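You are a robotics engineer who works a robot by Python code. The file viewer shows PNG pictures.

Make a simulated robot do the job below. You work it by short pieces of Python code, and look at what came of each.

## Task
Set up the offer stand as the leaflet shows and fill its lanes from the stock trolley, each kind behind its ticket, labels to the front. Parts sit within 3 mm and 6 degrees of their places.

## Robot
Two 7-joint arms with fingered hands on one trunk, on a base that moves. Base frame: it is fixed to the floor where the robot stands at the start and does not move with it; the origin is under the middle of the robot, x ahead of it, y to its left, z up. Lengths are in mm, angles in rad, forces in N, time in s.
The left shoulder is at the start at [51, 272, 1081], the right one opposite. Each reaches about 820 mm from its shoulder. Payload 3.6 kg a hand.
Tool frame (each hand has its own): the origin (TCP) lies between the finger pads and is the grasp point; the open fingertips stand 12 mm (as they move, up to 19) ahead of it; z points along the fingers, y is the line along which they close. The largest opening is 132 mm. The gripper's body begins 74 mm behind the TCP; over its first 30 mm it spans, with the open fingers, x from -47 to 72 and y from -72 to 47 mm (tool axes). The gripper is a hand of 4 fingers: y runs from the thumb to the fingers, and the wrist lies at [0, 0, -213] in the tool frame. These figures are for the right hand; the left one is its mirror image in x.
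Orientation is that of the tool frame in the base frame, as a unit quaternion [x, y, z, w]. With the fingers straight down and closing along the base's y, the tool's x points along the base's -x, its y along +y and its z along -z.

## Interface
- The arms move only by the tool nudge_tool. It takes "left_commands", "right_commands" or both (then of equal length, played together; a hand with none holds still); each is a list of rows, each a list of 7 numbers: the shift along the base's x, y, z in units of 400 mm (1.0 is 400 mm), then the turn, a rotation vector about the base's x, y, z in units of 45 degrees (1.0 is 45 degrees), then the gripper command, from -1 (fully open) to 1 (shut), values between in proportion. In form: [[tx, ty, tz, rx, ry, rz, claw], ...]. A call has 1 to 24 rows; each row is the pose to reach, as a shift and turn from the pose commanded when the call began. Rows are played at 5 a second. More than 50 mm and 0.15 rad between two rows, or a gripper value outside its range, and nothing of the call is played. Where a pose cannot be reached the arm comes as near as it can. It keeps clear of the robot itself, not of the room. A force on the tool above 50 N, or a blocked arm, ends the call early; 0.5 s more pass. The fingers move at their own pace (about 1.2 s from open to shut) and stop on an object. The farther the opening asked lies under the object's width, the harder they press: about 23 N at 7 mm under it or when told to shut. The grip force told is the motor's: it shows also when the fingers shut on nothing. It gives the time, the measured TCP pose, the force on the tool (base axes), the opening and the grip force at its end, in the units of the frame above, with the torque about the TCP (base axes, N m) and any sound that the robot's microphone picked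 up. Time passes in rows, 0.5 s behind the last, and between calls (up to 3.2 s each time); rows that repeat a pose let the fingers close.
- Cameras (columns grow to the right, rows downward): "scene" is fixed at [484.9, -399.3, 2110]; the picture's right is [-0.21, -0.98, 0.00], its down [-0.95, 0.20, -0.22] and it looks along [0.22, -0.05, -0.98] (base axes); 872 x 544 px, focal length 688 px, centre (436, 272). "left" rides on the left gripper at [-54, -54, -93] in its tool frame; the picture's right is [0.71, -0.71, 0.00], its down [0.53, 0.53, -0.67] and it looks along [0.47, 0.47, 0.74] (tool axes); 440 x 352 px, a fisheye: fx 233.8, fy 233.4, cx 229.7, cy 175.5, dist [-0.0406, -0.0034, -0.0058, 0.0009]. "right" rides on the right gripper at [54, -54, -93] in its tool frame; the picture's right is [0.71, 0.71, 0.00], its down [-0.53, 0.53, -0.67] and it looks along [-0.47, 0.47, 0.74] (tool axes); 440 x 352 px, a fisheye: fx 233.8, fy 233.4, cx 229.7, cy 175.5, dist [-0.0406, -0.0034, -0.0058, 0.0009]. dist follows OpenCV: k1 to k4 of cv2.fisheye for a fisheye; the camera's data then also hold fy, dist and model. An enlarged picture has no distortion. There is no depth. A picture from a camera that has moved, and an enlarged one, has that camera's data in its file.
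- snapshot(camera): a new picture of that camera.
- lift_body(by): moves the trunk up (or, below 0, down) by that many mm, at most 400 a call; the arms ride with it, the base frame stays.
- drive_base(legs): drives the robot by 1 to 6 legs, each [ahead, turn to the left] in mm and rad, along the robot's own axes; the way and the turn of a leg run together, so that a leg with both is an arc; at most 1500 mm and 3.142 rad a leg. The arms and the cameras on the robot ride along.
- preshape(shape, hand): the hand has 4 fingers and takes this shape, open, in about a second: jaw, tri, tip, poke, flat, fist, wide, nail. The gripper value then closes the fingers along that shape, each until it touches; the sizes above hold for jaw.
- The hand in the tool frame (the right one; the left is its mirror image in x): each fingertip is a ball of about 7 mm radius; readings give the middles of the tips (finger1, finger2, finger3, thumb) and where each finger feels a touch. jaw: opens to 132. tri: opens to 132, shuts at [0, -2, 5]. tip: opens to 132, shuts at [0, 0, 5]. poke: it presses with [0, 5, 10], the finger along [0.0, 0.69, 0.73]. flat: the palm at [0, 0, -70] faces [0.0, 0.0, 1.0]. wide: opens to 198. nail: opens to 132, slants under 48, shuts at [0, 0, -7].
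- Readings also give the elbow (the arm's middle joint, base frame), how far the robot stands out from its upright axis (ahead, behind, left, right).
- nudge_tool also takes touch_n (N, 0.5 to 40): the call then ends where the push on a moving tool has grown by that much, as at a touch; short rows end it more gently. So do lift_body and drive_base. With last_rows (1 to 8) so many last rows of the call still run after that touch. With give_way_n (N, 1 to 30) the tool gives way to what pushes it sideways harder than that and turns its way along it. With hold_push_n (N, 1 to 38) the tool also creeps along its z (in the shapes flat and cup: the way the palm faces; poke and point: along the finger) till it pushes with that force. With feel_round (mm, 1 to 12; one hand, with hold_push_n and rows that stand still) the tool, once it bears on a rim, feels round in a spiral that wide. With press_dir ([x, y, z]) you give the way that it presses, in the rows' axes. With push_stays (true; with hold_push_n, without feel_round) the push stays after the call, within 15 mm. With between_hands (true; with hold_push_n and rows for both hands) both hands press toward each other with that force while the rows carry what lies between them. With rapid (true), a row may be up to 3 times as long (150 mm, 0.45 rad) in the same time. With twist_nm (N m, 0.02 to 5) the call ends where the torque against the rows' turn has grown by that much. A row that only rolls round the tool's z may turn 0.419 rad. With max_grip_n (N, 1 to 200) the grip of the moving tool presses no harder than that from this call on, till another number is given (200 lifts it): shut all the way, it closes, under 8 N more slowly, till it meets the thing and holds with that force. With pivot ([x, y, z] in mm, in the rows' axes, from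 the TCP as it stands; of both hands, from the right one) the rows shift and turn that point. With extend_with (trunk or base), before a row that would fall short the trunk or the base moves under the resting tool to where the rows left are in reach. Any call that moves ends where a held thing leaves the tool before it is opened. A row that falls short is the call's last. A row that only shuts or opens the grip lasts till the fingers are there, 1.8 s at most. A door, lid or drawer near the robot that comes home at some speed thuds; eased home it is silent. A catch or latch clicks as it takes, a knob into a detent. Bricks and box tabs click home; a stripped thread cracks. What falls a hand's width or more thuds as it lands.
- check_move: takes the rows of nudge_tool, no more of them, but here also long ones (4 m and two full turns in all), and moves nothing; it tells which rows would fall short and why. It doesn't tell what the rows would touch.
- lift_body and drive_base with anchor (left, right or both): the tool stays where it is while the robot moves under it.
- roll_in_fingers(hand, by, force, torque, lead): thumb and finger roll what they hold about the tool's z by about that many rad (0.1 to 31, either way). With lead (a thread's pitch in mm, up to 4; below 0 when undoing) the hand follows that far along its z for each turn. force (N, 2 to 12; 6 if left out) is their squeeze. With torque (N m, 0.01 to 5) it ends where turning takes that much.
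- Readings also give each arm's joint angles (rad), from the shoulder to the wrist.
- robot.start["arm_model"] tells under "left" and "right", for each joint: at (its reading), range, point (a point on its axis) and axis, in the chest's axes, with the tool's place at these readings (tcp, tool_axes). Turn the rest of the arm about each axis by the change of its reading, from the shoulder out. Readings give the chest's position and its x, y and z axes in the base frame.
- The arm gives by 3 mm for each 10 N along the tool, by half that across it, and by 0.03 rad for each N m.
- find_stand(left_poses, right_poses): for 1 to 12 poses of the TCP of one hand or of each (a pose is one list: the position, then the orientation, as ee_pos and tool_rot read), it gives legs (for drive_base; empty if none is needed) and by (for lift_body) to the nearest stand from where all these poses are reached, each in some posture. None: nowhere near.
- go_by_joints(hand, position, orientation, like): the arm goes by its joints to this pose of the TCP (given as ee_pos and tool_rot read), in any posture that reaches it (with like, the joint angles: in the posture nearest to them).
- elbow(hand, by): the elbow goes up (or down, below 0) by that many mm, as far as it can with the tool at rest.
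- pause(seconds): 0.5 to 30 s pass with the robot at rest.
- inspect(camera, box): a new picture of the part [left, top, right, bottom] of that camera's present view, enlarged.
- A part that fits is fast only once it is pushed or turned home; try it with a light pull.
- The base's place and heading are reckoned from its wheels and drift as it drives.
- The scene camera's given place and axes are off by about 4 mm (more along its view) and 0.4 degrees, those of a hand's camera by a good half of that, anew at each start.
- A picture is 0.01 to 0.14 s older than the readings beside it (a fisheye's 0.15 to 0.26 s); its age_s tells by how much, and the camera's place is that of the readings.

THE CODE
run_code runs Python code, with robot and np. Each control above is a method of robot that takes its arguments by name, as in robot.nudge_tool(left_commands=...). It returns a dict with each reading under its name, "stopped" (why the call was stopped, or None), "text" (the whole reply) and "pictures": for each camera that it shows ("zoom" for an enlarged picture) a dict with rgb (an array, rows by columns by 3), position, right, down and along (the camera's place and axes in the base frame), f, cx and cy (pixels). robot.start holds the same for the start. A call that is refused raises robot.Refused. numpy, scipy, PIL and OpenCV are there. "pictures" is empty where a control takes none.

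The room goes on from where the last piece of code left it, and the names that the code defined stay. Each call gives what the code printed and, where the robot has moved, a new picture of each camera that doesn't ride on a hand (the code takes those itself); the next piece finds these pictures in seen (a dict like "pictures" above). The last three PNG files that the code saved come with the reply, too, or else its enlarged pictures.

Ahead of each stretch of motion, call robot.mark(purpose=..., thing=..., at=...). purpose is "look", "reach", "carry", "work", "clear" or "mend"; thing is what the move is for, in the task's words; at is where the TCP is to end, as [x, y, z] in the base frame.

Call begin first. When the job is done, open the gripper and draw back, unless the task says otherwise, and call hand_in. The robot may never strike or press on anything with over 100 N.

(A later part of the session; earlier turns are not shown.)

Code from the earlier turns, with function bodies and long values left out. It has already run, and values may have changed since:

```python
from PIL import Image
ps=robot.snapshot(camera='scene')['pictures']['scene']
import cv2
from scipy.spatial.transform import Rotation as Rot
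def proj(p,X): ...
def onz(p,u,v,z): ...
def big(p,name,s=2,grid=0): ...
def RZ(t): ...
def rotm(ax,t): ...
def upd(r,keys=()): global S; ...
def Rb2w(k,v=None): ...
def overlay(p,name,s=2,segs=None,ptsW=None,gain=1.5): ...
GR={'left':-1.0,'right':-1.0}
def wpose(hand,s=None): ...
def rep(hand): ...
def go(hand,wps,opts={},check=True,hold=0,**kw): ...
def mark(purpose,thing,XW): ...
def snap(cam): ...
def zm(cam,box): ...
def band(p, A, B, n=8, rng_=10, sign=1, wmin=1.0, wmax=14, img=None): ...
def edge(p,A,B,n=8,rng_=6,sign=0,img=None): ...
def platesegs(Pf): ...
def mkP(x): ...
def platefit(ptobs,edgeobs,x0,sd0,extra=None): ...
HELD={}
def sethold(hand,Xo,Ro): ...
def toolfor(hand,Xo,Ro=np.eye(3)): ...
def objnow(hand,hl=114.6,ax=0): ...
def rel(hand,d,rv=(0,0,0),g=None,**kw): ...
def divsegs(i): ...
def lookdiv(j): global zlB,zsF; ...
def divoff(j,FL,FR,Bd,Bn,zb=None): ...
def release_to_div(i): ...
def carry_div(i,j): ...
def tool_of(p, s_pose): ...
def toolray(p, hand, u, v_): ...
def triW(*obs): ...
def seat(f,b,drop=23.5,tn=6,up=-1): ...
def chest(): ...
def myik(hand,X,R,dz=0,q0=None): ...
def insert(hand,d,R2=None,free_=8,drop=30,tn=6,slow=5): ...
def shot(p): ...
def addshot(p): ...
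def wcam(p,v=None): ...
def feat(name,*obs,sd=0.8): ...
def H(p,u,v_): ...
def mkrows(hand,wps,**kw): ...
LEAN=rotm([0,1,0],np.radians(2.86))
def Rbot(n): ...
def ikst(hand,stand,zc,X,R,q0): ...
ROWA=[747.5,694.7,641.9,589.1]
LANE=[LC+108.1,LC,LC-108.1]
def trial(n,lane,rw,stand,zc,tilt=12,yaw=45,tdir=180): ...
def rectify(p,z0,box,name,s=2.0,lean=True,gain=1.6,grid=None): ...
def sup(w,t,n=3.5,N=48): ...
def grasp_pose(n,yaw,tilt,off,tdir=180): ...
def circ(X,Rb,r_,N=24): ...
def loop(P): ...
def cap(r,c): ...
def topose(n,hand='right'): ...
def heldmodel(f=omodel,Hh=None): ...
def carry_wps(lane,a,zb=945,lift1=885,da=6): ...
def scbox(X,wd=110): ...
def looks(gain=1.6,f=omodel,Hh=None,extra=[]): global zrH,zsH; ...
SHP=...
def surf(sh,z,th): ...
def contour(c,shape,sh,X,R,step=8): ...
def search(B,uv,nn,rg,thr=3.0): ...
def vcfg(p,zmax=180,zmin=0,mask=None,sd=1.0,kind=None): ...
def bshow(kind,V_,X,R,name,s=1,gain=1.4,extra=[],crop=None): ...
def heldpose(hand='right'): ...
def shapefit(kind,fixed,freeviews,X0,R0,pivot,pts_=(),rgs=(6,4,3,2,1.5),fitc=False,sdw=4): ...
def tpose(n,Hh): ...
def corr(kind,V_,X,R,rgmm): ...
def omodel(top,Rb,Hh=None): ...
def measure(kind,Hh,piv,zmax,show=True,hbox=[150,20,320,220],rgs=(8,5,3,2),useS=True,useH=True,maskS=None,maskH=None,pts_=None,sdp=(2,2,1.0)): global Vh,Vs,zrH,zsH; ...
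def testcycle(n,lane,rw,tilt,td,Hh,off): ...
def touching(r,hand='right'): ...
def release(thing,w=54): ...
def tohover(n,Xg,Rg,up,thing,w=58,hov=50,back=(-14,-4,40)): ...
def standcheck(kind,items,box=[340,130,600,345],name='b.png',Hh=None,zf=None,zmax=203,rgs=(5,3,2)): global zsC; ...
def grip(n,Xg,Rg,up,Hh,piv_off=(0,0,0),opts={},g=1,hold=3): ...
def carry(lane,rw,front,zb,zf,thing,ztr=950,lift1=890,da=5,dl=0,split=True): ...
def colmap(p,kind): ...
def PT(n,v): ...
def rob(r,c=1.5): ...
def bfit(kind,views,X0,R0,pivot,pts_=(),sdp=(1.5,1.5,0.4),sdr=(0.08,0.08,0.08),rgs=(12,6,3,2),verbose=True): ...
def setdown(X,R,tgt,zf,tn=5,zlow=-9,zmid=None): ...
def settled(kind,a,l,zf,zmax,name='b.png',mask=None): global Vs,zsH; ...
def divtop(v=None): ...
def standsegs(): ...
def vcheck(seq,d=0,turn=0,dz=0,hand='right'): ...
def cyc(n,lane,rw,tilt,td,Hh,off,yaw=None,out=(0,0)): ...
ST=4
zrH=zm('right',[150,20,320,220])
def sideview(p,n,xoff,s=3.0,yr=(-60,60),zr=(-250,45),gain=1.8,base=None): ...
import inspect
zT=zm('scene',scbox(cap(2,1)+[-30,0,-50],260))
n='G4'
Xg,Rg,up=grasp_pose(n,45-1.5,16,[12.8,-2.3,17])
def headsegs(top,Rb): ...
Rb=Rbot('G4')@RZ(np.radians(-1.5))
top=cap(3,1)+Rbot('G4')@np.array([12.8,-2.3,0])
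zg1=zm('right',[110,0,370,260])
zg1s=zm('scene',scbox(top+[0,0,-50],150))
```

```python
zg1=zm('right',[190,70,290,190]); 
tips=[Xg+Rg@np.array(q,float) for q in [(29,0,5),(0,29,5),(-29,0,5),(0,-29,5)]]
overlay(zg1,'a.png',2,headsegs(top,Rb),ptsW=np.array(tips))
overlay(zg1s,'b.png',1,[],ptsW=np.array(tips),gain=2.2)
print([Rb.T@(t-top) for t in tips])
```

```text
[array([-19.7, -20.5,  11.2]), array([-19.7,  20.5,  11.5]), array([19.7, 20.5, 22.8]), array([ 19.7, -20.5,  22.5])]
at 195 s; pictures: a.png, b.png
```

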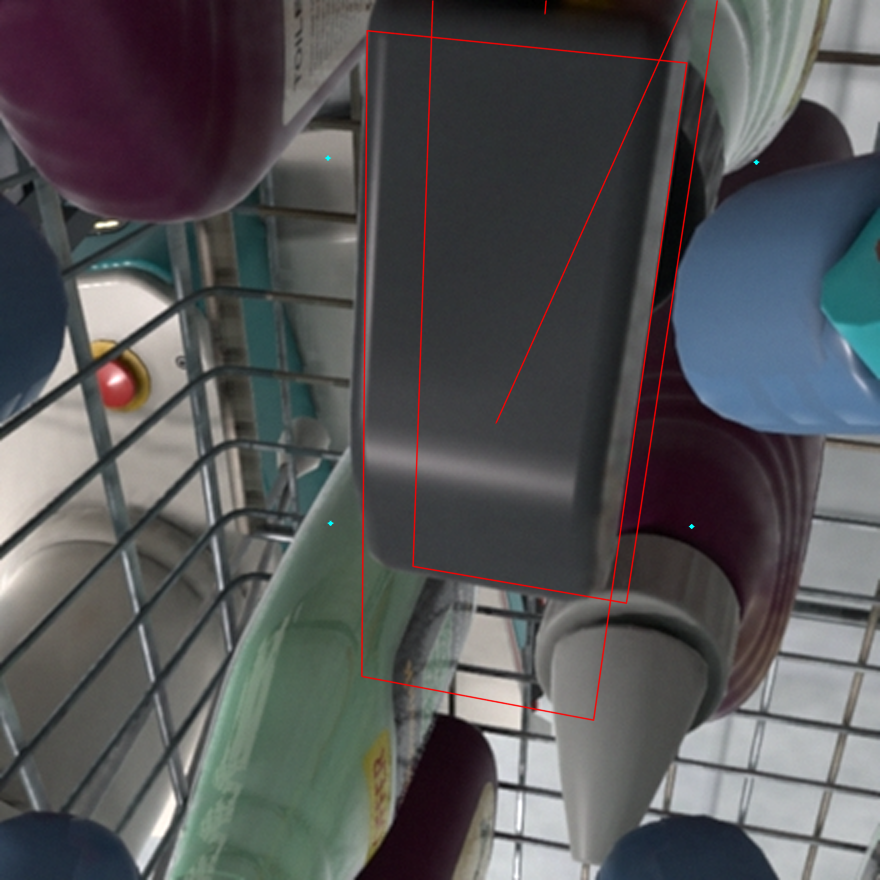

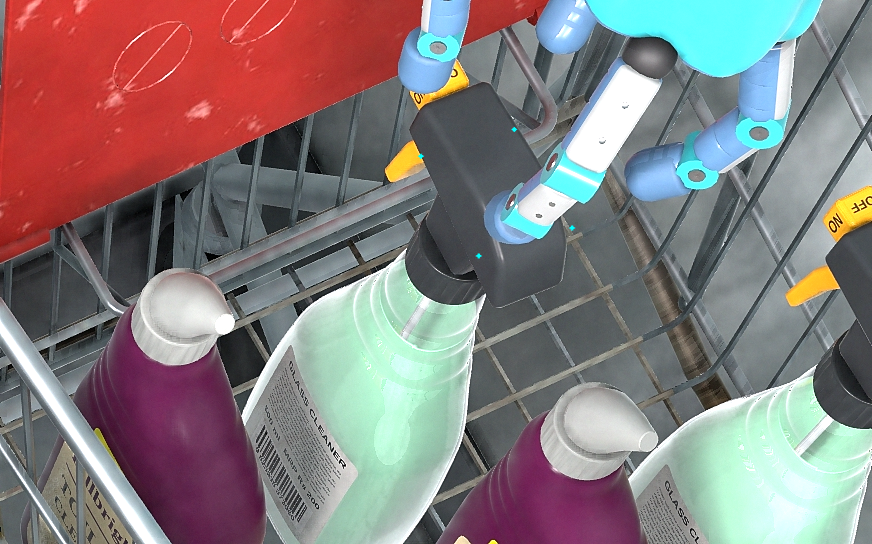

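```python
def rectplane(p,O,ex,ey,xr,yr,s=6,gain=2.2,grid=10):
    xs=np.arange(xr[0],xr[1],1/s); ys=np.arange(yr[1],yr[0],-1/s); XX,YY=np.meshgrid(xs,ys)
    P=O+XX.reshape(-1,1)*ex+YY.reshape(-1,1)*ey; uv=proj(wcam(p),P).reshape(XX.shape+(2,)).astype(np.float32)
    im=cv2.remap(np.clip(np.asarray(p['rgb']).astype(float)*gain,0,255).astype(np.uint8),uv[...,0],uv[...,1],cv2.INTER_CUBIC)
    ov=im.copy()
    for x in np.arange(np.ceil(xr[0]/grid)*grid,xr[1],grid):
        u=int((x-xr[0])*s); cv2.line(ov,(u,0),(u,im.shape[0]),(255,0,0) if x==0 else (255,255,0),1); cv2.putText(im,str(int(x)),(u+2,12),0,0.38,(255,255,255),1); cv2.putText(ov,str(int(x)),(u+2,12),0,0.38,(255,255,255),1)
    for y in np.arange(np.ceil(yr[0]/grid)*grid,yr[1],grid):
        v=int((yr[1]-y)*s); cv2.line(ov,(0,v),(im.shape[1],v),(255,0,0) if y==0 else (255,255,0),1); cv2.putText(im,str(int(y)),(2,v-2),0,0.38,(255,255,255),1); cv2.putText(ov,str(int(y)),(2,v-2),0,0.38,(255,255,255),1)
    return cv2.addWeighted(im,0.7,ov,0.3,0)
ims=[rectplane(zg1s,top+Rb[:,0]*13.5,Rb[:,1],Rb[:,2],(-60,50),(-40,50),s=5,gain=3)]
t3=cap(2,2); R3=Rbot('G3'); z3=zm('scene',scbox(t3,150))
ims.append(rectplane(z3,t3+R3[:,0]*13.5,R3[:,1],R3[:,2],(-60,50),(-40,50),s=5,gain=3))
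Image.fromarray(np.hstack(ims)).save('a.png')
t1=cap(0,2); R1=Rbot('G1'); z1=zm('scene',scbox(t1+[0,0,-60],150))
Image.fromarray(rectplane(z1,t1,R1[:,1],R1[:,2],(-70,70),(-260,50),s=3,gain=2)).save('b.png')
```

```text
at 195 s; pictures: a.png, b.png
```

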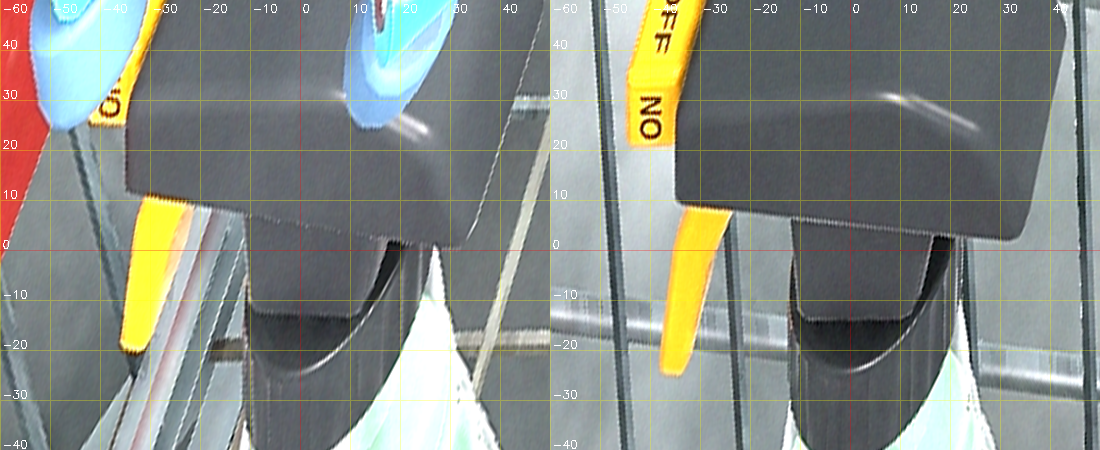

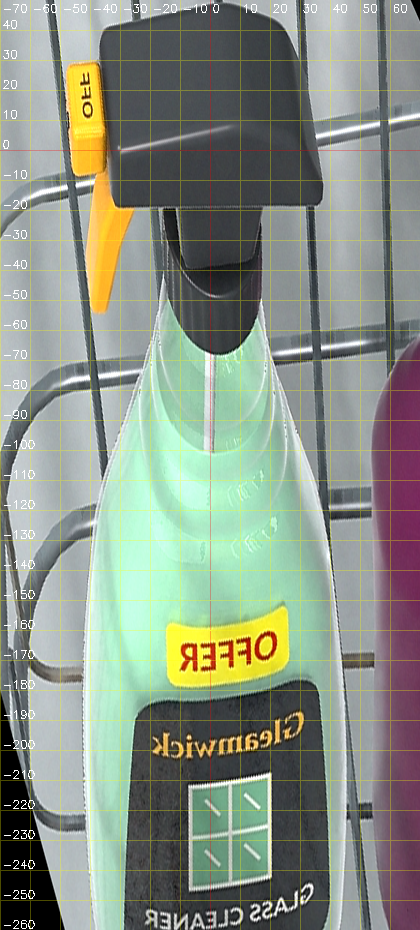

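```python
Xg,Rg,up=grasp_pose(n,45-1.5,16,[12.8,-2.3-2.5,16.5])
r=grip(n,Xg,Rg,up,240)
print(r['text'])
```

```text
right W [  736.  -1141.7   844. ] yaw 131.98 zaxis [ -46.  273. -961.] F [ 0.1 -0.4 -0.2] M [ 2. 10. 20.] w 65.1 gf 0.1 t 196.2
right W [  736.5 -1141.5   843. ] yaw 132.07 zaxis [ -45.  266. -963.] F [-0.5 -0.6  0.2] M [-284.   62.  -10.] w 41.6 gf 22.5 t 198.8
   left_mean force: [-0.06, 0.16, -0.05]
   right_mean force: [-0.17, -0.38, 0.01]
   right_touch: [[21.8, -2.0, 5.1], [-4.0, 25.1, 11.2], [-23.3, 2.4, 3.6], [1.6, -23.1, 3.5]]
clock: 198.8
left_ee_pos: [578.6, -187.4, 1124.0]
left_tool_rot: [0.518, 0.856, -0.001, 0.003]
left_contact_force: [0.6, 0.3, -0.1]
left_mean force: [-0.06, 0.16, -0.05]
left_ft_torque: [0.0, 0.01, 0.02]
left_grip_width: 21.9
left_grasp_force: 0.1
left_shape: tip
left_fingertips: [[-95.1, -0.3, -8.4], [-0.4, 18.1, 5.9], [96.2, 0.1, -8.7], [0.5, -16.3, 5.3]]
left_joint angles: [1.15, 1.307, -0.853, 1.799, -1.484, 1.756, -2.365]
left_elbow: [294.9, -136.1, 1284.2]
right_ee_pos: [999.0, -931.0, 843.0]
right_tool_rot: [0.951, -0.279, -0.088, -0.104]
right_contact_force: [-0.3, -0.7, 0.2]
right_mean force: [-0.17, -0.38, 0.01]
right_ft_torque: [-0.29, -0.01, -0.01]
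right_grip_width: 41.6
right_grasp_force: 22.5
right_shape: jaw
right_fingertips: [[24.1, 0.3, 4.0], [0.0, 26.5, 5.1], [-24.6, -0.3, 4.2], [-0.5, -25.0, 3.1]]
right_touch: [[21.8, -2.0, 5.1], [-4.0, 25.1, 11.2], [-23.3, 2.4, 3.6], [1.6, -23.1, 3.5]]
right_joint angles: [0.998, 1.089, -1.525, 0.922, -1.014, 1.035, -0.735]
right_elbow: [783.0, -1061.9, 1195.1]
right joints allow a turn about the tool's z of: [4.189, -2.269]
trunk travel left (down, up): [-532.0, 143.0]
robot x, y, heading: [343.7, -713.0, 0.459]
stands out: [594.0, 258.0, 605.0, 597.0]
chest position: [344.5, -710.4, 1252.5]
chest axes: [[0.8965, 0.443, -0.0073], [-0.443, 0.8965, 0.0002], [0.0066, 0.0031, 1.0]]
at 199 s; pictures: scene
```

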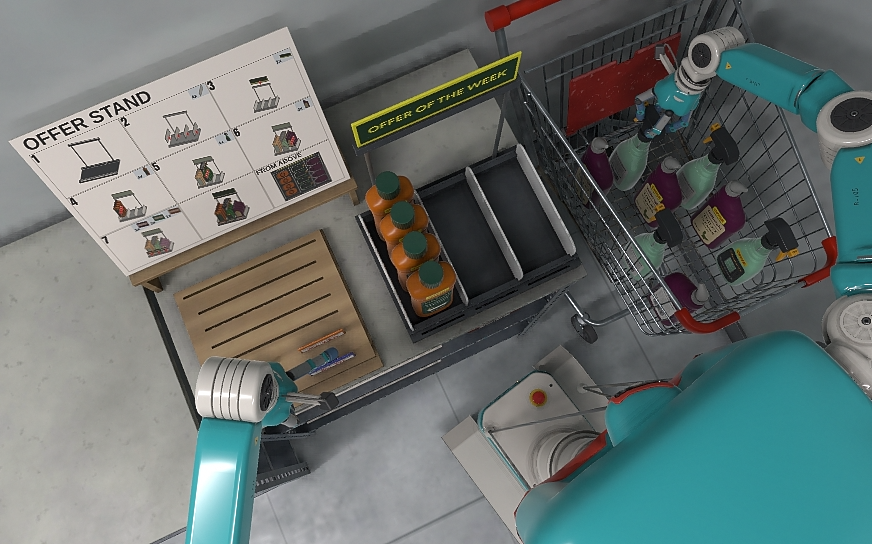

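```python
SHP['G']=dict(z=np.array([0,4,12,40,80,110,135,160,180,200,205.]),w=np.array([70,78,82,86,88,84,72,52,36,28,28.]),t=np.array([38,44,47,49,49,47,44,38,32,28,28.]),c=np.zeros(11),n=2.5)
Xb=top-Rb[:,2]*240
sethold('right',Xb,Rb)
zg2=zm('right',[130,0,370,240]); zg2s=zm('scene',scbox(top+[0,0,-90],150))
mark('carry','green spray bottle',toolfor('right',[ROWA[0],LANE[1],853])[0])
r=rel('right',up*45+[0,-6,0],step=12)
zg3=zm('right',[130,0,370,240]); zg3s=zm('scene',scbox(top+[0,0,-90],150))
X,R=heldpose()
a=bshow('G',vcfg(zg2),Xb,Rb,None,1,extra=headsegs(top,Rb)); b=bshow('G',vcfg(zg3),X,R,None,1,extra=headsegs(X+R[:,2]*240,R))
Image.fromarray(cv2.resize(np.hstack([a,b]),None,fx=1.6,fy=1.6,interpolation=cv2.INTER_CUBIC)).save('a.png')
a=bshow('G',vcfg(zg2s),Xb,Rb,None,1,extra=headsegs(top,Rb)); b=bshow('G',vcfg(zg3s),X,R,None,1,extra=headsegs(X+R[:,2]*240,R))
Image.fromarray(np.vstack([a,b])).save('b.png')
```

```text
right W [  738.7 -1149.    888.1] yaw 131.99 zaxis [ -44.  272. -961.] F [-0.1  0.5 -5.4] M [-73. -43. -10.] w 41.1 gf 23.1 t 201.1
   right_touch: [[21.9, -2.4, 4.9], [-4.1, 24.1, 10.9], [-22.3, 1.7, 3.9], [2.5, -22.4, 3.0]]
at 201 s; pictures: scene, a.png, b.png
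```

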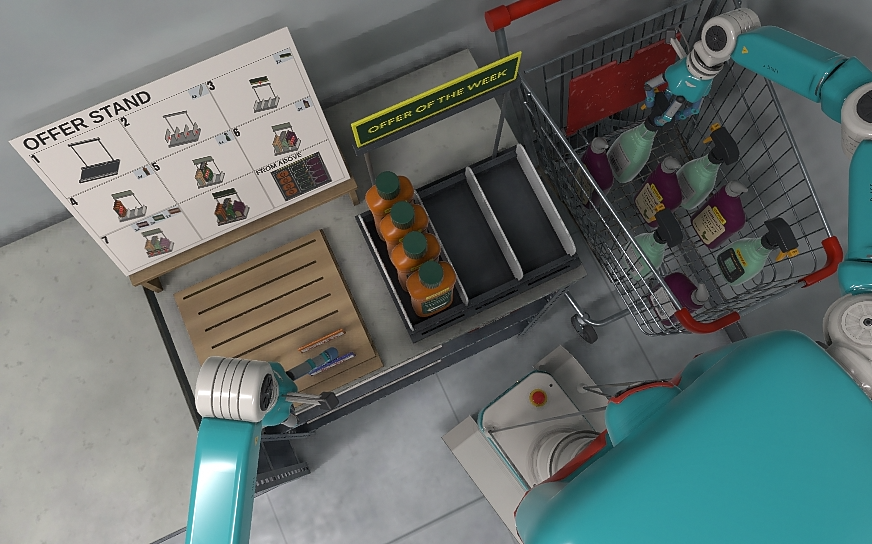

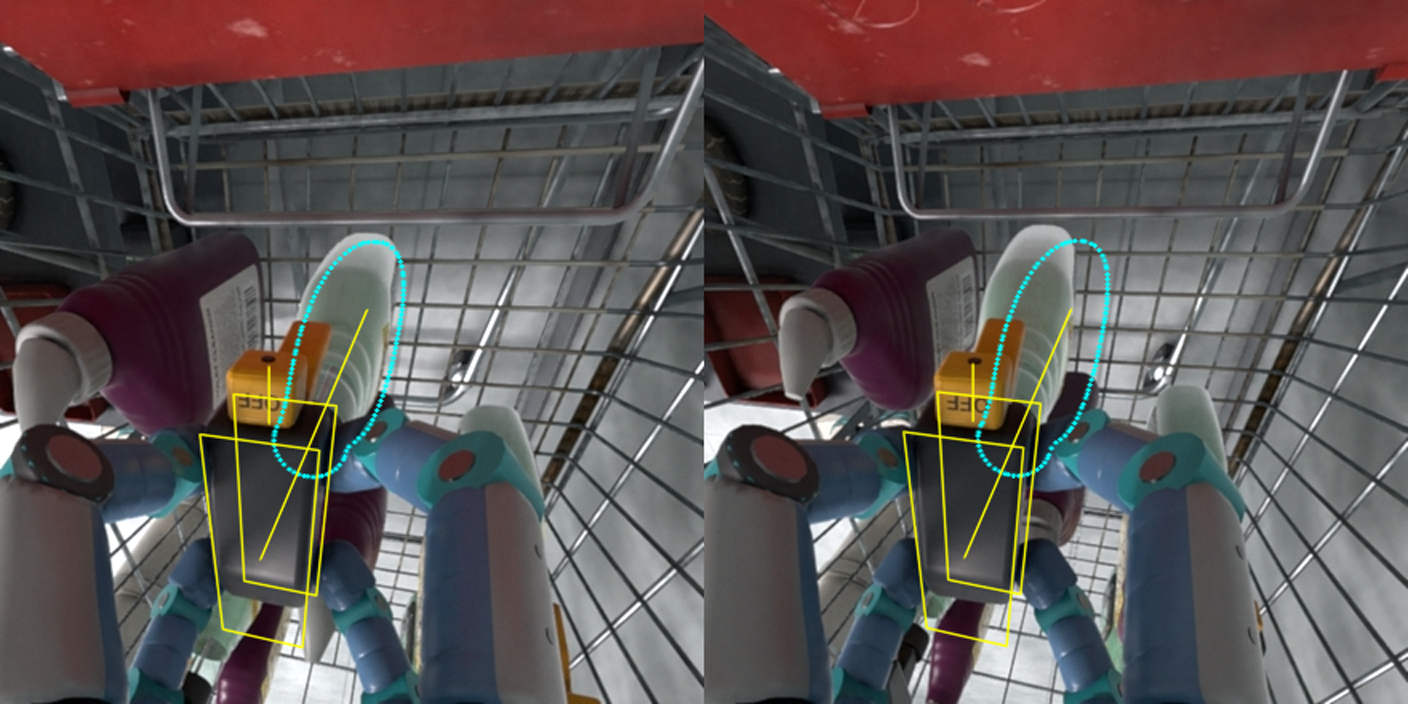

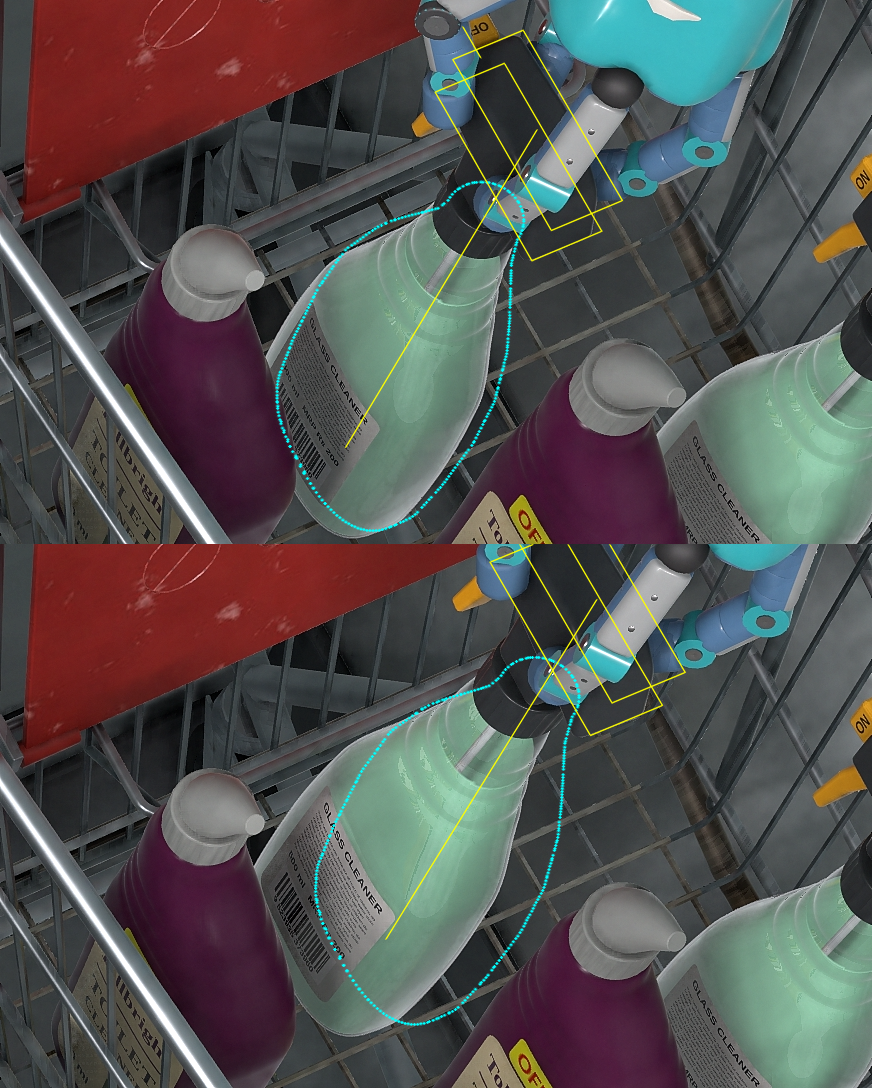

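```python
zg3=zm('right',[150,20,320,190]); zg3s=zm('scene',scbox(top+[0,0,-90],150))
X,R=heldpose(); piv=np.array([0,-2.5,256.5]); P0=X+R@piv
R0=rotm([1,0,0],np.radians(5.5))@R; X0=P0-R0@piv
Vh=vcfg(zg3,zmax=150); Vs=vcfg(zg3s,zmax=195,sd=1.5)
X1,R1_=bfit('G',[Vh,Vs],X0,R0,piv,rgs=(6,4,3,2),sdp=(1.5,1.5,1))
bshow('G',Vh,X1,R1_,'a.png',2); bshow('G',Vs,X1,R1_,'b.png');
```

```text
base [  727.6 -1119.5   628. ] rpy [1.5, -6.3, 88.9] grip shift [ 0.6  0.1 -0.6] n [31, 84] med res 0.85
at 201 s; pictures: a.png, b.png
```

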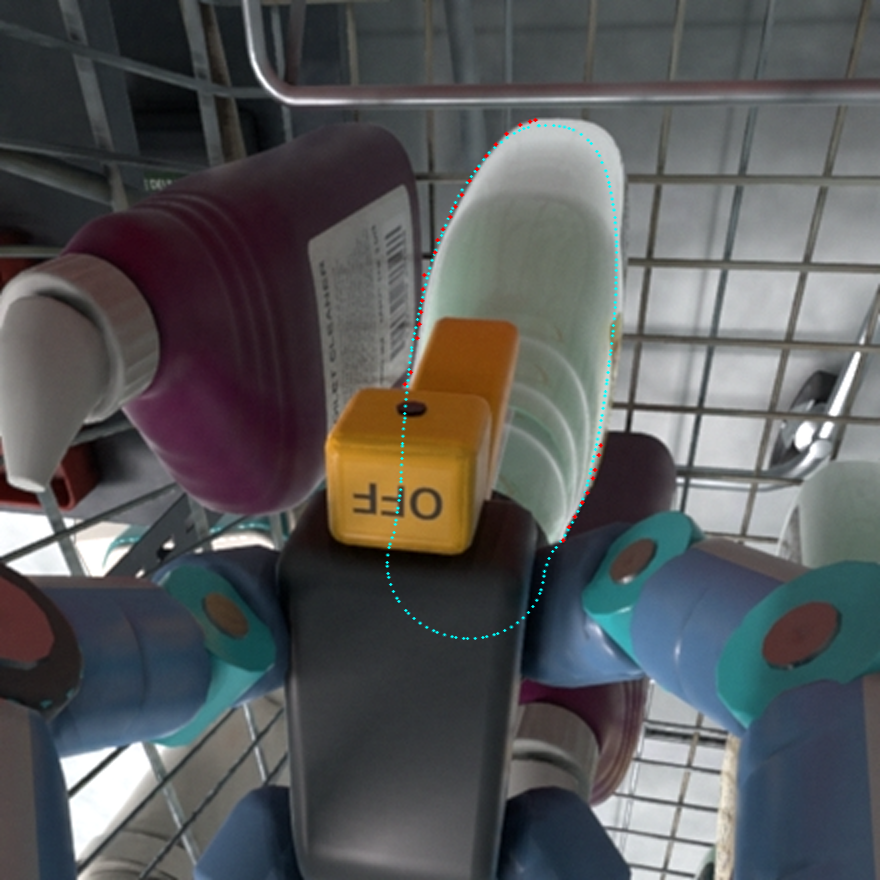

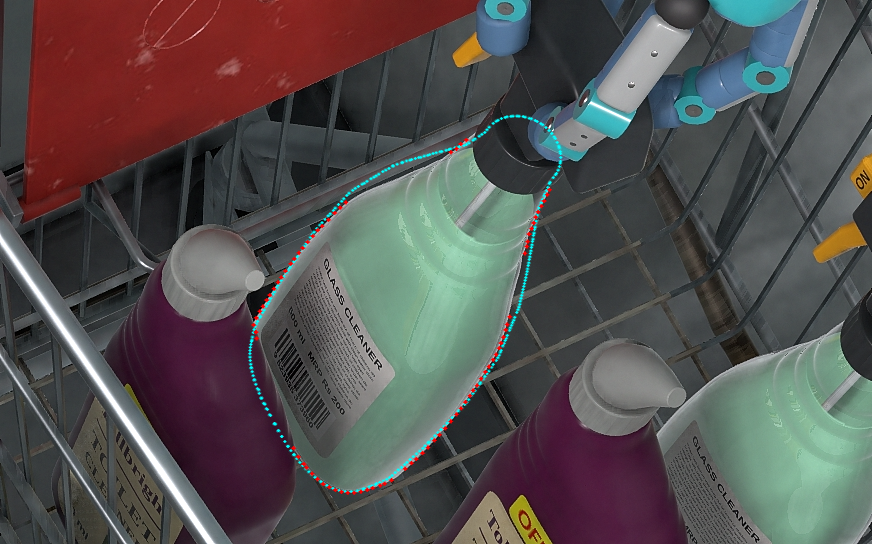

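```python
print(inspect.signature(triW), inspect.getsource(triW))
c=wcam(zg2); print(c['position'],c['along'])
def ray(p,uv):
    c=wcam(p); P=onz(c,uv,0) if False else None
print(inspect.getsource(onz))
Image.fromarray(np.clip(np.asarray(snap('right')['rgb']).astype(float)*1.4,0,255).astype(np.uint8)).resize((880,704),Image.BICUBIC).save('a.png')
```

```text
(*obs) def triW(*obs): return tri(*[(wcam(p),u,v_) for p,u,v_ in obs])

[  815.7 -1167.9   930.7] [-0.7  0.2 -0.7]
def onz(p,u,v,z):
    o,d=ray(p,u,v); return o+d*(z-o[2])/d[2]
at 201 s; pictures: a.png
```

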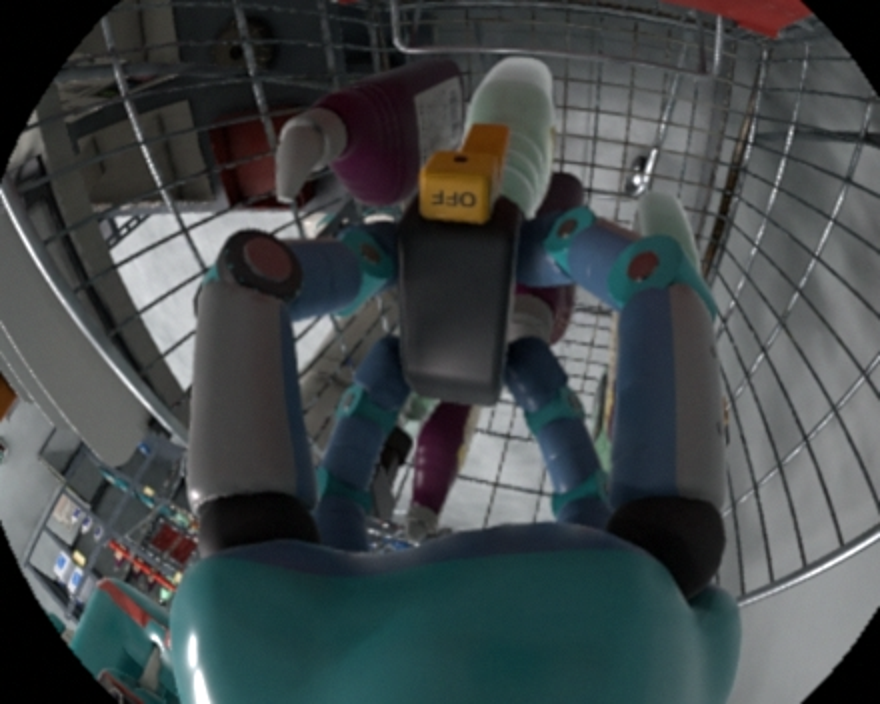

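```python
def ray(p,u,v):
    x=(u-p['cx'])/p['f']; y=(v-p['cy'])/p.get('fy',p['f'])
    if p.get('model')=='fisheye':
        td=np.hypot(x,y); k=p['dist']; th=td
        for _ in range(20): th=td/(1+k[0]*th**2+k[1]*th**4+k[2]*th**6+k[3]*th**8)
        c=np.array([x/max(td,1e-12)*np.sin(th),y/max(td,1e-12)*np.sin(th),np.cos(th)])
    else: c=np.array([x,y,1.]); c/=np.linalg.norm(c)
    d=c[0]*np.array(p['right'])+c[1]*np.array(p['down'])+c[2]*np.array(p['along'])
    return np.array(p['position'],float),d/np.linalg.norm(d)
pp=snap('right'); c=wcam(pp); print(proj(c,onz(c,100,80,600)), proj(wcam(zg3s),onz(wcam(zg3s),100,80,600)))
print(triW((pp,388,18),(ps,670,93)))
print(triW((zg2,68/1.6,105/1.6),(zg2s,22,220)))
for z in (750,800,850,900): print(onz(wcam(ps),571,69,z),onz(wcam(ps),680,33,z))
```

```text
[[100.  80.]] [[100.  80.]]
(array([  825.1, -1292. ,   676.6]), [0.5, 0.5])
(array([  823.2, -1021.2,   706.3]), [0.9, 0.9])
[  942.5 -1085.8   750. ] [  917.9 -1342.1   750. ]
[  921.9 -1064.2   800. ] [  898.3 -1311.1   800. ]
[  901.3 -1042.7   850. ] [  878.6 -1280.1   850. ]
[  880.7 -1021.2   900. ] [  858.9 -1249.1   900. ]
at 201 s; pictures: none, as the robot has not moved
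```

```python
HV=HELD['right']      # virtual upright bottle as gripped
p,R=wpose('right'); X,Ro=heldpose(); u=LEAN[:,2]; print(X)
mark('carry','green spray bottle',toolfor('right',[ROWA[0],LANE[1],853])[0])
A1=X+u*((890-X[2])/u[2]); A2=X+u*((960-X[2])/u[2])+[-15,30,0]
w=[toolfor('right',A1,Ro),toolfor('right',A2,Ro),toolfor('right',[ROWA[0]-70,LANE[1],952]),toolfor('right',[ROWA[0]-45,LANE[1],880])]
print(len(mkrows('right',w,step=47,rstep=0.14,blend=35)))
r=go('right',w,step=47,rstep=0.14,blend=35)
```

```text
[  720.6 -1146.3   627.3]
21
right W [ 702.  -702.1 1142.5] yaw 43.96 zaxis [ 263.    7. -965.] F [-0.4 -0.8 -5.6] M [ 27. 107.  20.] w 40.8 gf 23.3 t 205.8
   right_touch: [[22.1, -2.4, 5.8], [-3.8, 23.2, 9.7], [-22.3, 2.0, 3.7], [1.9, -21.5, 2.6]]
at 206 s; pictures: scene
```

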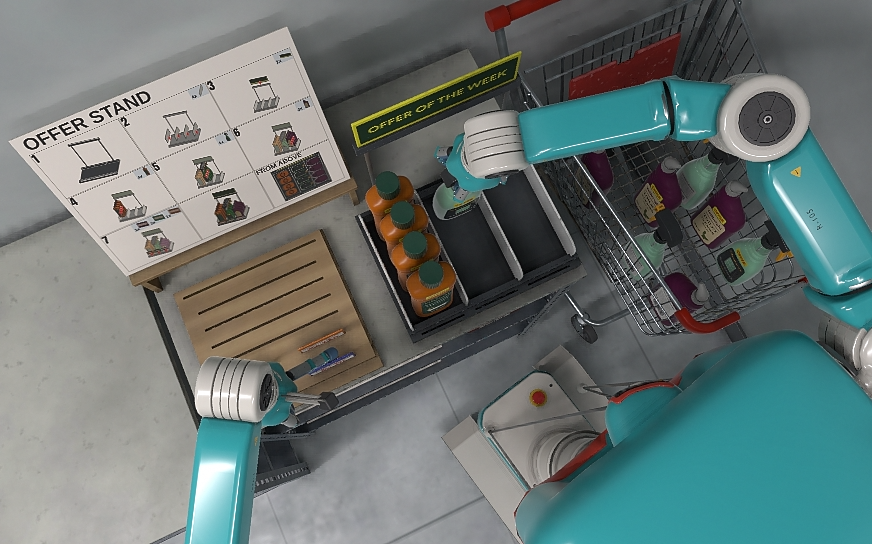

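```python
X,R=heldpose(); P0=X+R@piv; R0=rotm([0,1,0],np.radians(-7))@R; X0=P0-R0@piv
sethold('right',X0,R0)
X1,R1_=measure('G',240,piv,150,hbox=[150,20,320,190],rgs=(7,5,3,2),sdp=(1.5,1.5,1))
zg4,zg4s=zrH,zsH
```

```text
pred [ 733.4 -696.1  882.9] [ 0.1 -6.8  0.1]
base [ 731.9 -703.4  883.1] rpy [-1.4, -6.5, -1.3] grip shift [0.2 0.1 0.4] n [49, 83] med res 0.63
at 206 s; pictures: a.png, b.png
```

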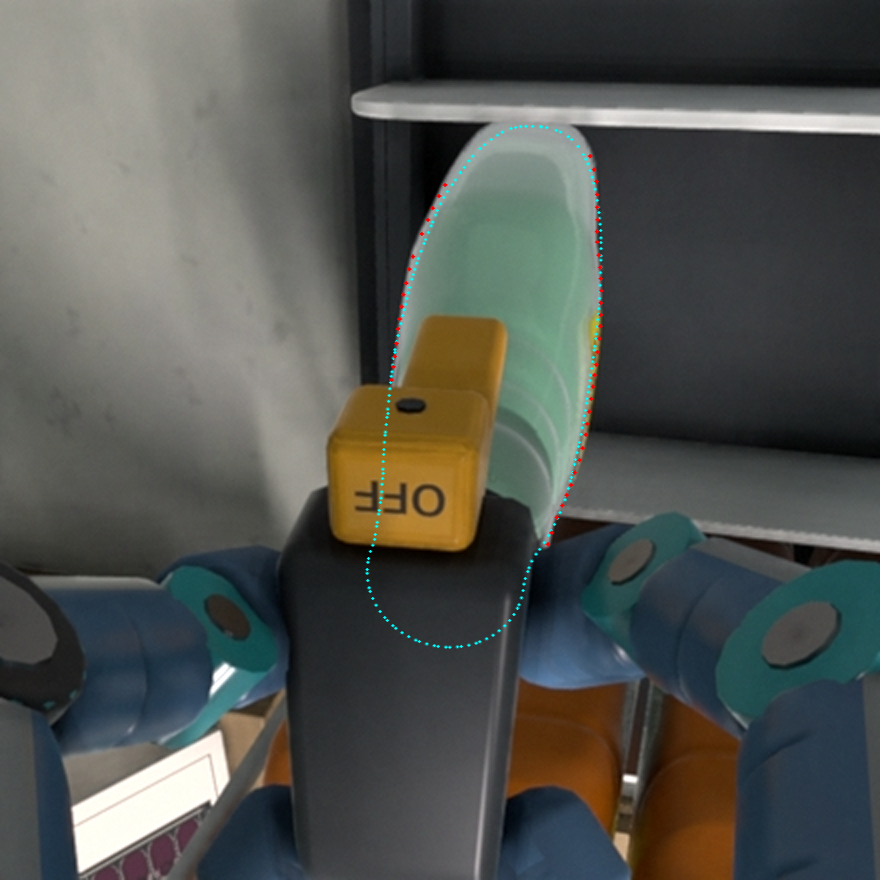

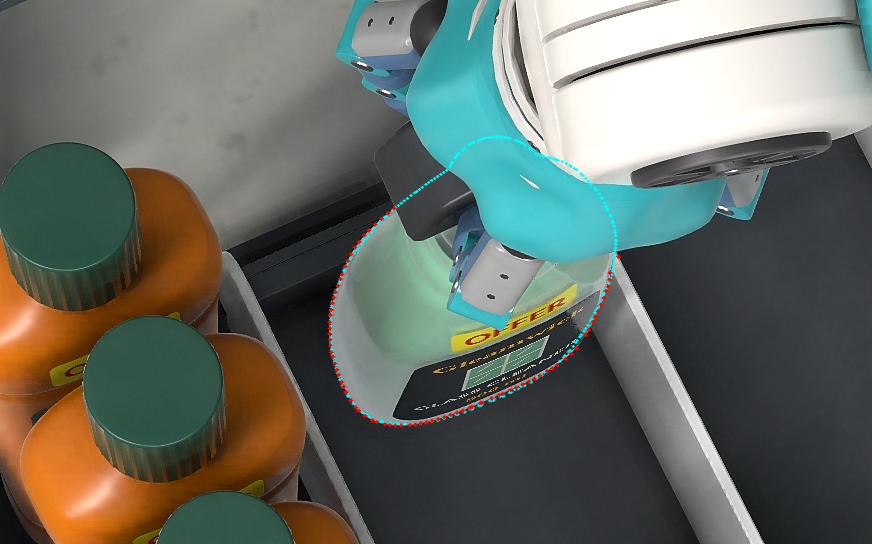

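```python
def footdown(X,R,tgt,zf,tn=5,zlow=-9,zmid=None,fe=19):
    sethold('right',X,R); e=Rot.from_matrix(R).as_euler('xyz'); Rt=rotm([0,1,0],e[1]); s=np.sign(e[1])
    E=np.array([s*fe,0,0.]); B=lambda z:np.array([tgt[0],tgt[1],z])+E-Rt@E
    z1=zf+7 if zmid is None else zmid
    rows=mkrows('right',[toolfor('right',B(z1),Rt)],step=5,ease=False); rows+=[rows[-1]]
    for z in np.arange(z1-3,zf+zlow-0.1,-3): rows+=[mkrows('right',[toolfor('right',B(z),Rt)],ease=False)[-1]]
    r=upd(robot.nudge_tool(right_commands=rows,touch_n=tn)); rep('right')
    X,R=heldpose(); print('held base now',X,'edge',X+R@E); return r
r=footdown(X1,R1_,[ROWA[0]-0.5,LANE[1]],853)
```

```text
STOPPED: stopped in row 11 (right hand): the force on the tool changed by as much as was asked; the commanded pose now lies on the row's line, as far along as the tool got
right W [ 714.9 -704.6 1115.9] yaw 44.96 zaxis [ 263.   32. -964.] F [-0.1 -0.1 -2.7] M [ -4. 104.  20.] w 40.8 gf 22.9 t 208.6
   right_touch: [[22.2, -3.2, 4.6], [-4.3, 23.6, 10.6], [-22.2, 2.0, 4.5], [1.7, -22.1, 2.5]]
held base now [ 744.8 -700.1  856.6] edge [ 725.9 -700.   854.4]
at 209 s; pictures: scene
```

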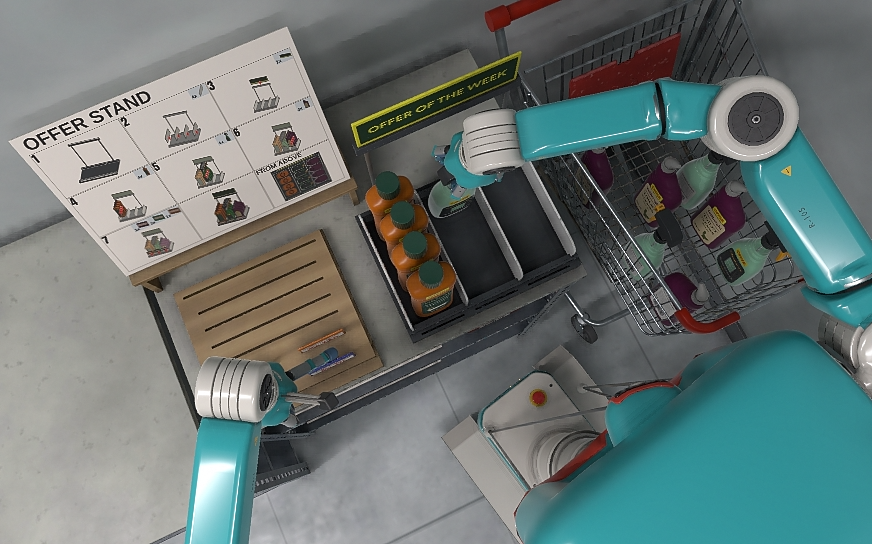

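```python
X1,R1_=measure('G',240,piv,150,hbox=[150,20,320,190],rgs=(5,3,2),sdp=(1.5,1.5,1))
zg5,zg5s=zrH,zsH
sh0={k:np.copy(v_) for k,v_ in SHP['G'].items()}
```

```text
pred [ 744.8 -700.1  856.6] [-0.2 -6.5 -0.3]
base [ 747.1 -699.7  856.6] rpy [-0.1, -6.5, -0.5] grip shift [ 2. -0. -0.] n [38, 82] med res 0.44
at 209 s; pictures: a.png, b.png
```

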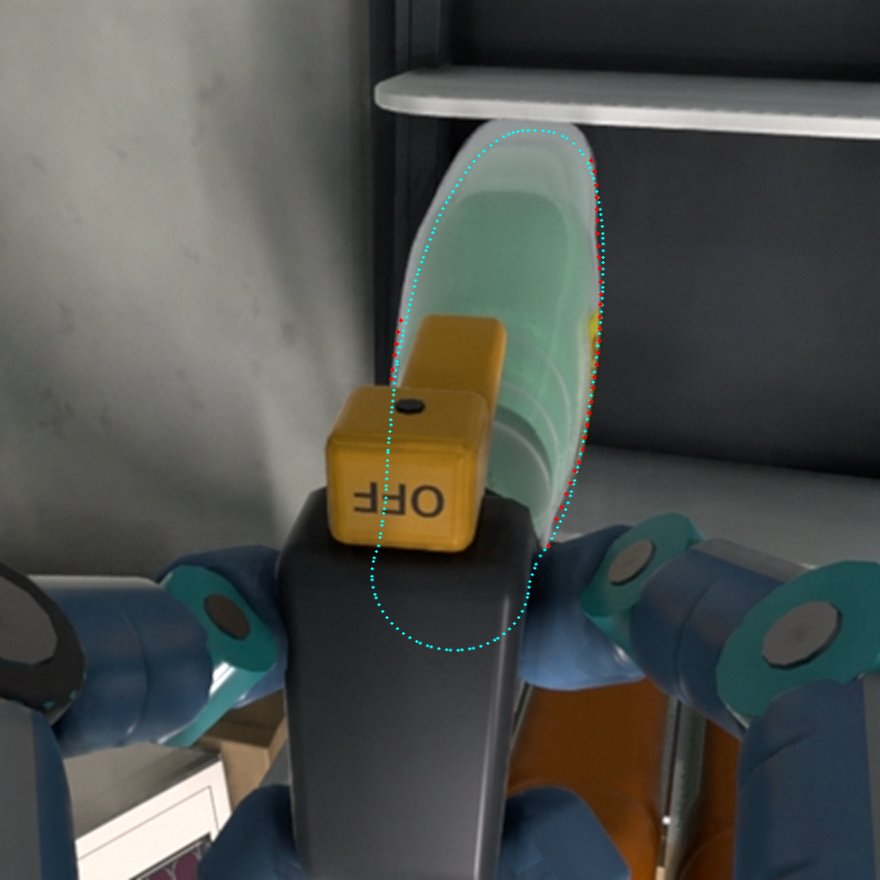

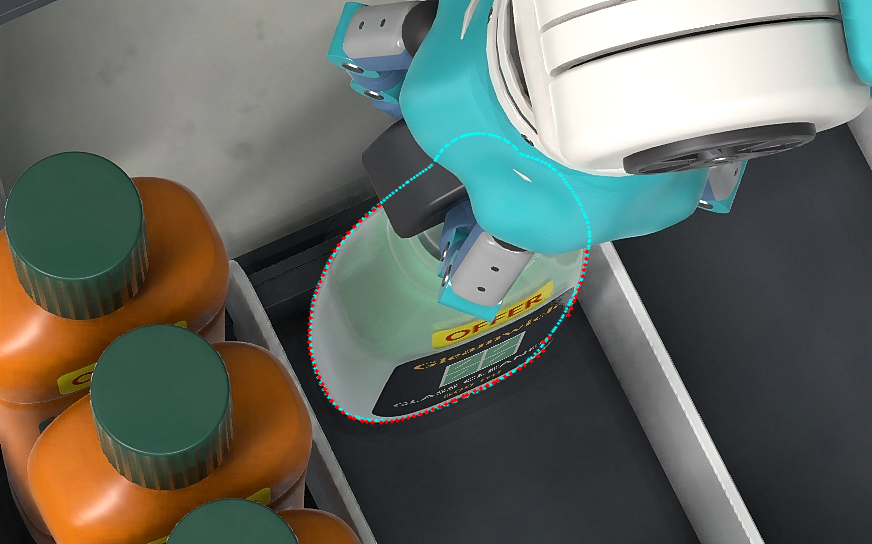

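```python
zz=zm('scene',scbox(X1+[-20,0,70],90))
im=rectplane(zz,X1-R1_[:,0]*24.5,-R1_[:,1],R1_[:,2],(-55,55),(0,140),s=6,gain=2)
Image.fromarray(im).save('a.png')
print(wcam(zz)['position'])
overlay(zg5,'b.png',2,standsegs() if callable(standsegs) else None)
```

```text
[ 383.5 -501.3 2107.2]
at 209 s; pictures: a.png, b.png
```

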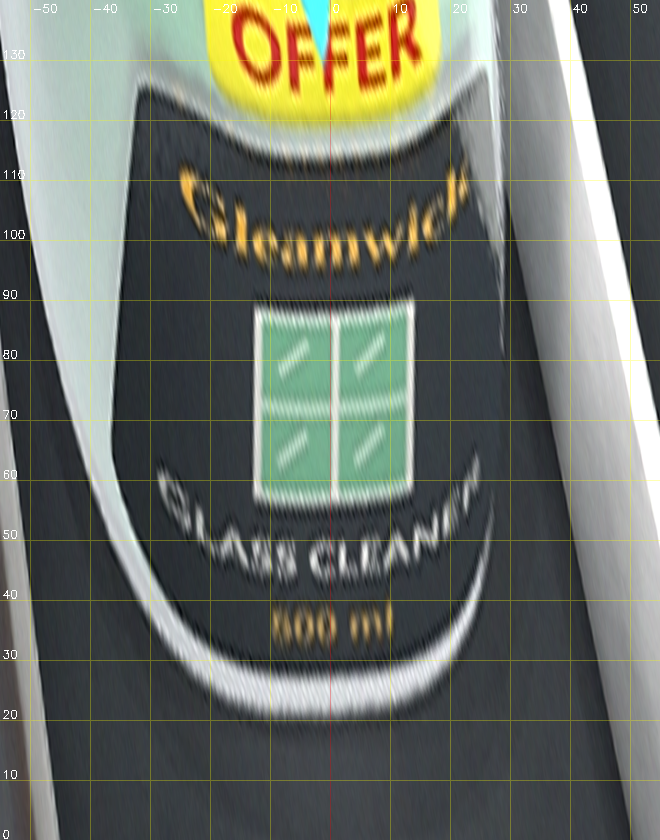

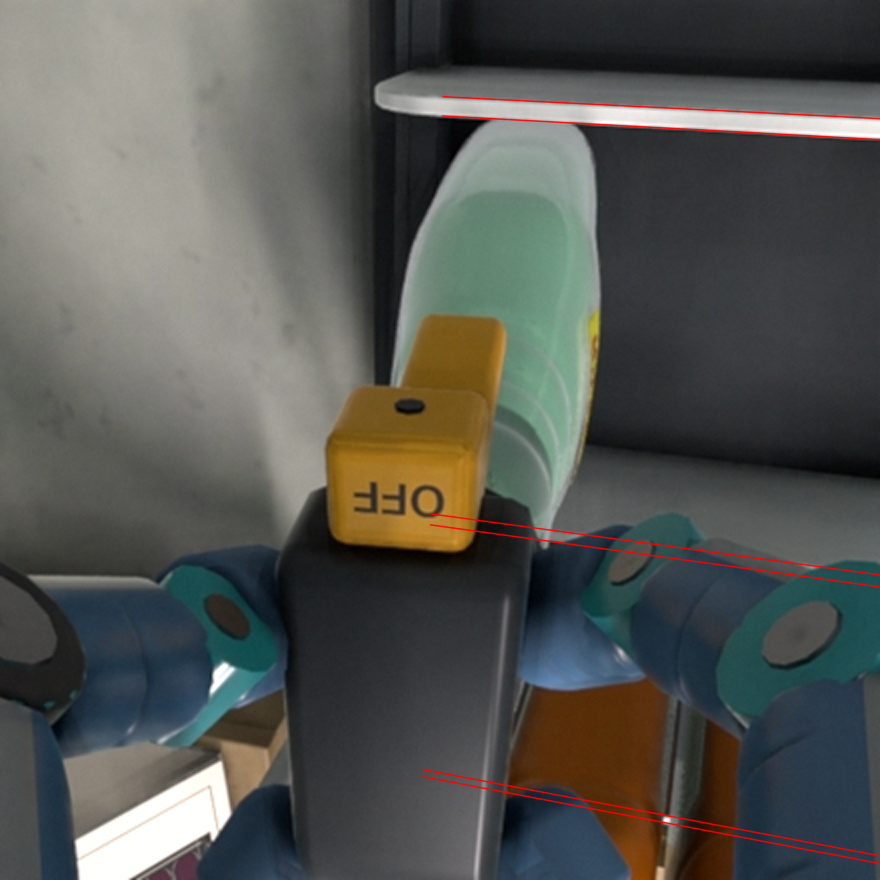

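```python
p,R=wpose('right'); B=Rb2w(ST).T
def rowsd(ds,hand='right',rv=None):
    B=Rb2w(ST).T
    return [[float(c) for c in list(B@np.array(d,float)/400)+list(B@np.radians(np.zeros(3) if rv is None else rv[i])/(np.pi/4))+[GR[hand]]] for i,d in enumerate(ds)]
r=upd(robot.nudge_tool(right_commands=rowsd([[0,1,2],[0,2.8,2],[0,2.8,2],[0,2.8,0],[0,2.8,-1.6]]))); rep('right')
```

```text
right W [ 714.9 -700.8 1115.4] yaw 44.95 zaxis [ 265.   32. -964.] F [ 0.2 -1.4  0.3] M [-28. 172.  40.] w 40.0 gf 23.6 t 210.1
   right_touch: [[22.4, -3.5, 4.6], [-3.6, 23.3, 9.7], [-22.1, 1.8, 3.9], [1.8, -22.3, 2.5]]
at 210 s; pictures: scene
```

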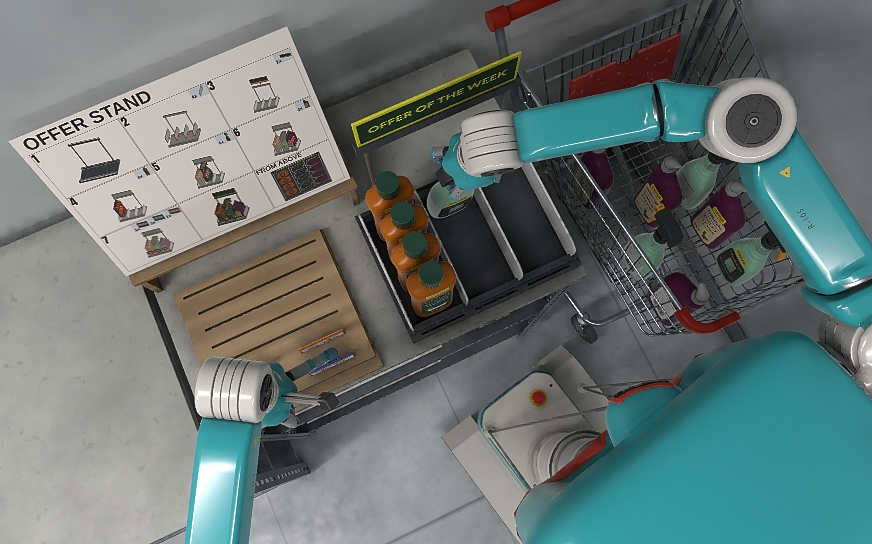

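```python
X1,R1_=measure('G',240,piv,150,hbox=[150,20,320,190],rgs=(5,3,2),sdp=(1.5,1.5,1),show=False)
zz=zm('scene',scbox(X1+[-20,0,70],90))
im=rectplane(zz,X1-R1_[:,0]*24.5,-R1_[:,1],R1_[:,2],(-55,55),(0,140),s=4,gain=2)
Image.fromarray(im).save('a.png')
```

```text
pred [ 745.3 -696.1  856.1] [-0.2 -6.6 -0.3]
base [ 747.4 -697.2  856.2] rpy [-0.4, -6.7, -0.2] grip shift [ 1.6 -0.2  0.1] n [40, 80] med res 0.49
at 210 s; pictures: a.png
```

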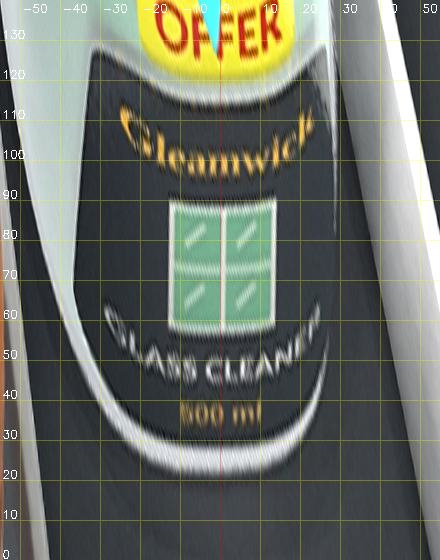

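```python
r=upd(robot.nudge_tool(right_commands=rowsd([[4,0,0],[9,0,0],[14,-0.2,-0.2],[19,-0.5,-0.4],[23,-0.6,-0.6],[26.5,-0.8,-0.8],[26.5,-0.8,-0.8]]),touch_n=5)); rep('right')
```

```text
right W [ 738.6 -702.  1115.8] yaw 45.28 zaxis [ 249.   40. -968.] F [-1.  -0.6  2.5] M [ 97. 625.  70.] w 40.9 gf 23.0 t 212.0
   right_touch: [[20.9, -2.5, 4.5], [-3.8, 23.4, 10.1], [-23.1, 1.7, 3.5], [1.8, -22.3, 3.1]]
at 212 s; pictures: scene
```

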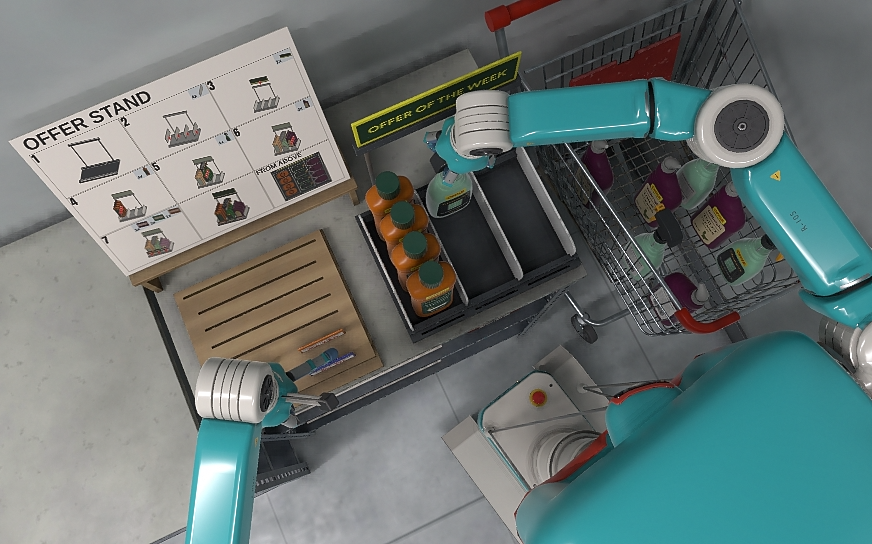

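```python
p,R=wpose('right'); P0=p+R[:,2]*5; R0=rotm([0,1,0],np.radians(-0.8)); sethold('right',P0-R0@piv,R0)
X1,R1_=measure('G',240,piv,150,hbox=[150,20,320,190],rgs=(5,3,2),sdp=(1.5,1.5,1),show=False)
bshow('G',Vs,X1,R1_,'b.png')
big(snap('right'),'a.png')
```

```text
pred [ 743.5 -699.3  854.5] [ 0.  -0.8  0. ]
base [ 747.8 -697.1  854. ] rpy [0.6, -1.5, -1.5] grip shift [ 1.2 -0.1 -0.6] n [23, 95] med res 0.63
at 212 s; pictures: b.png, a.png
```

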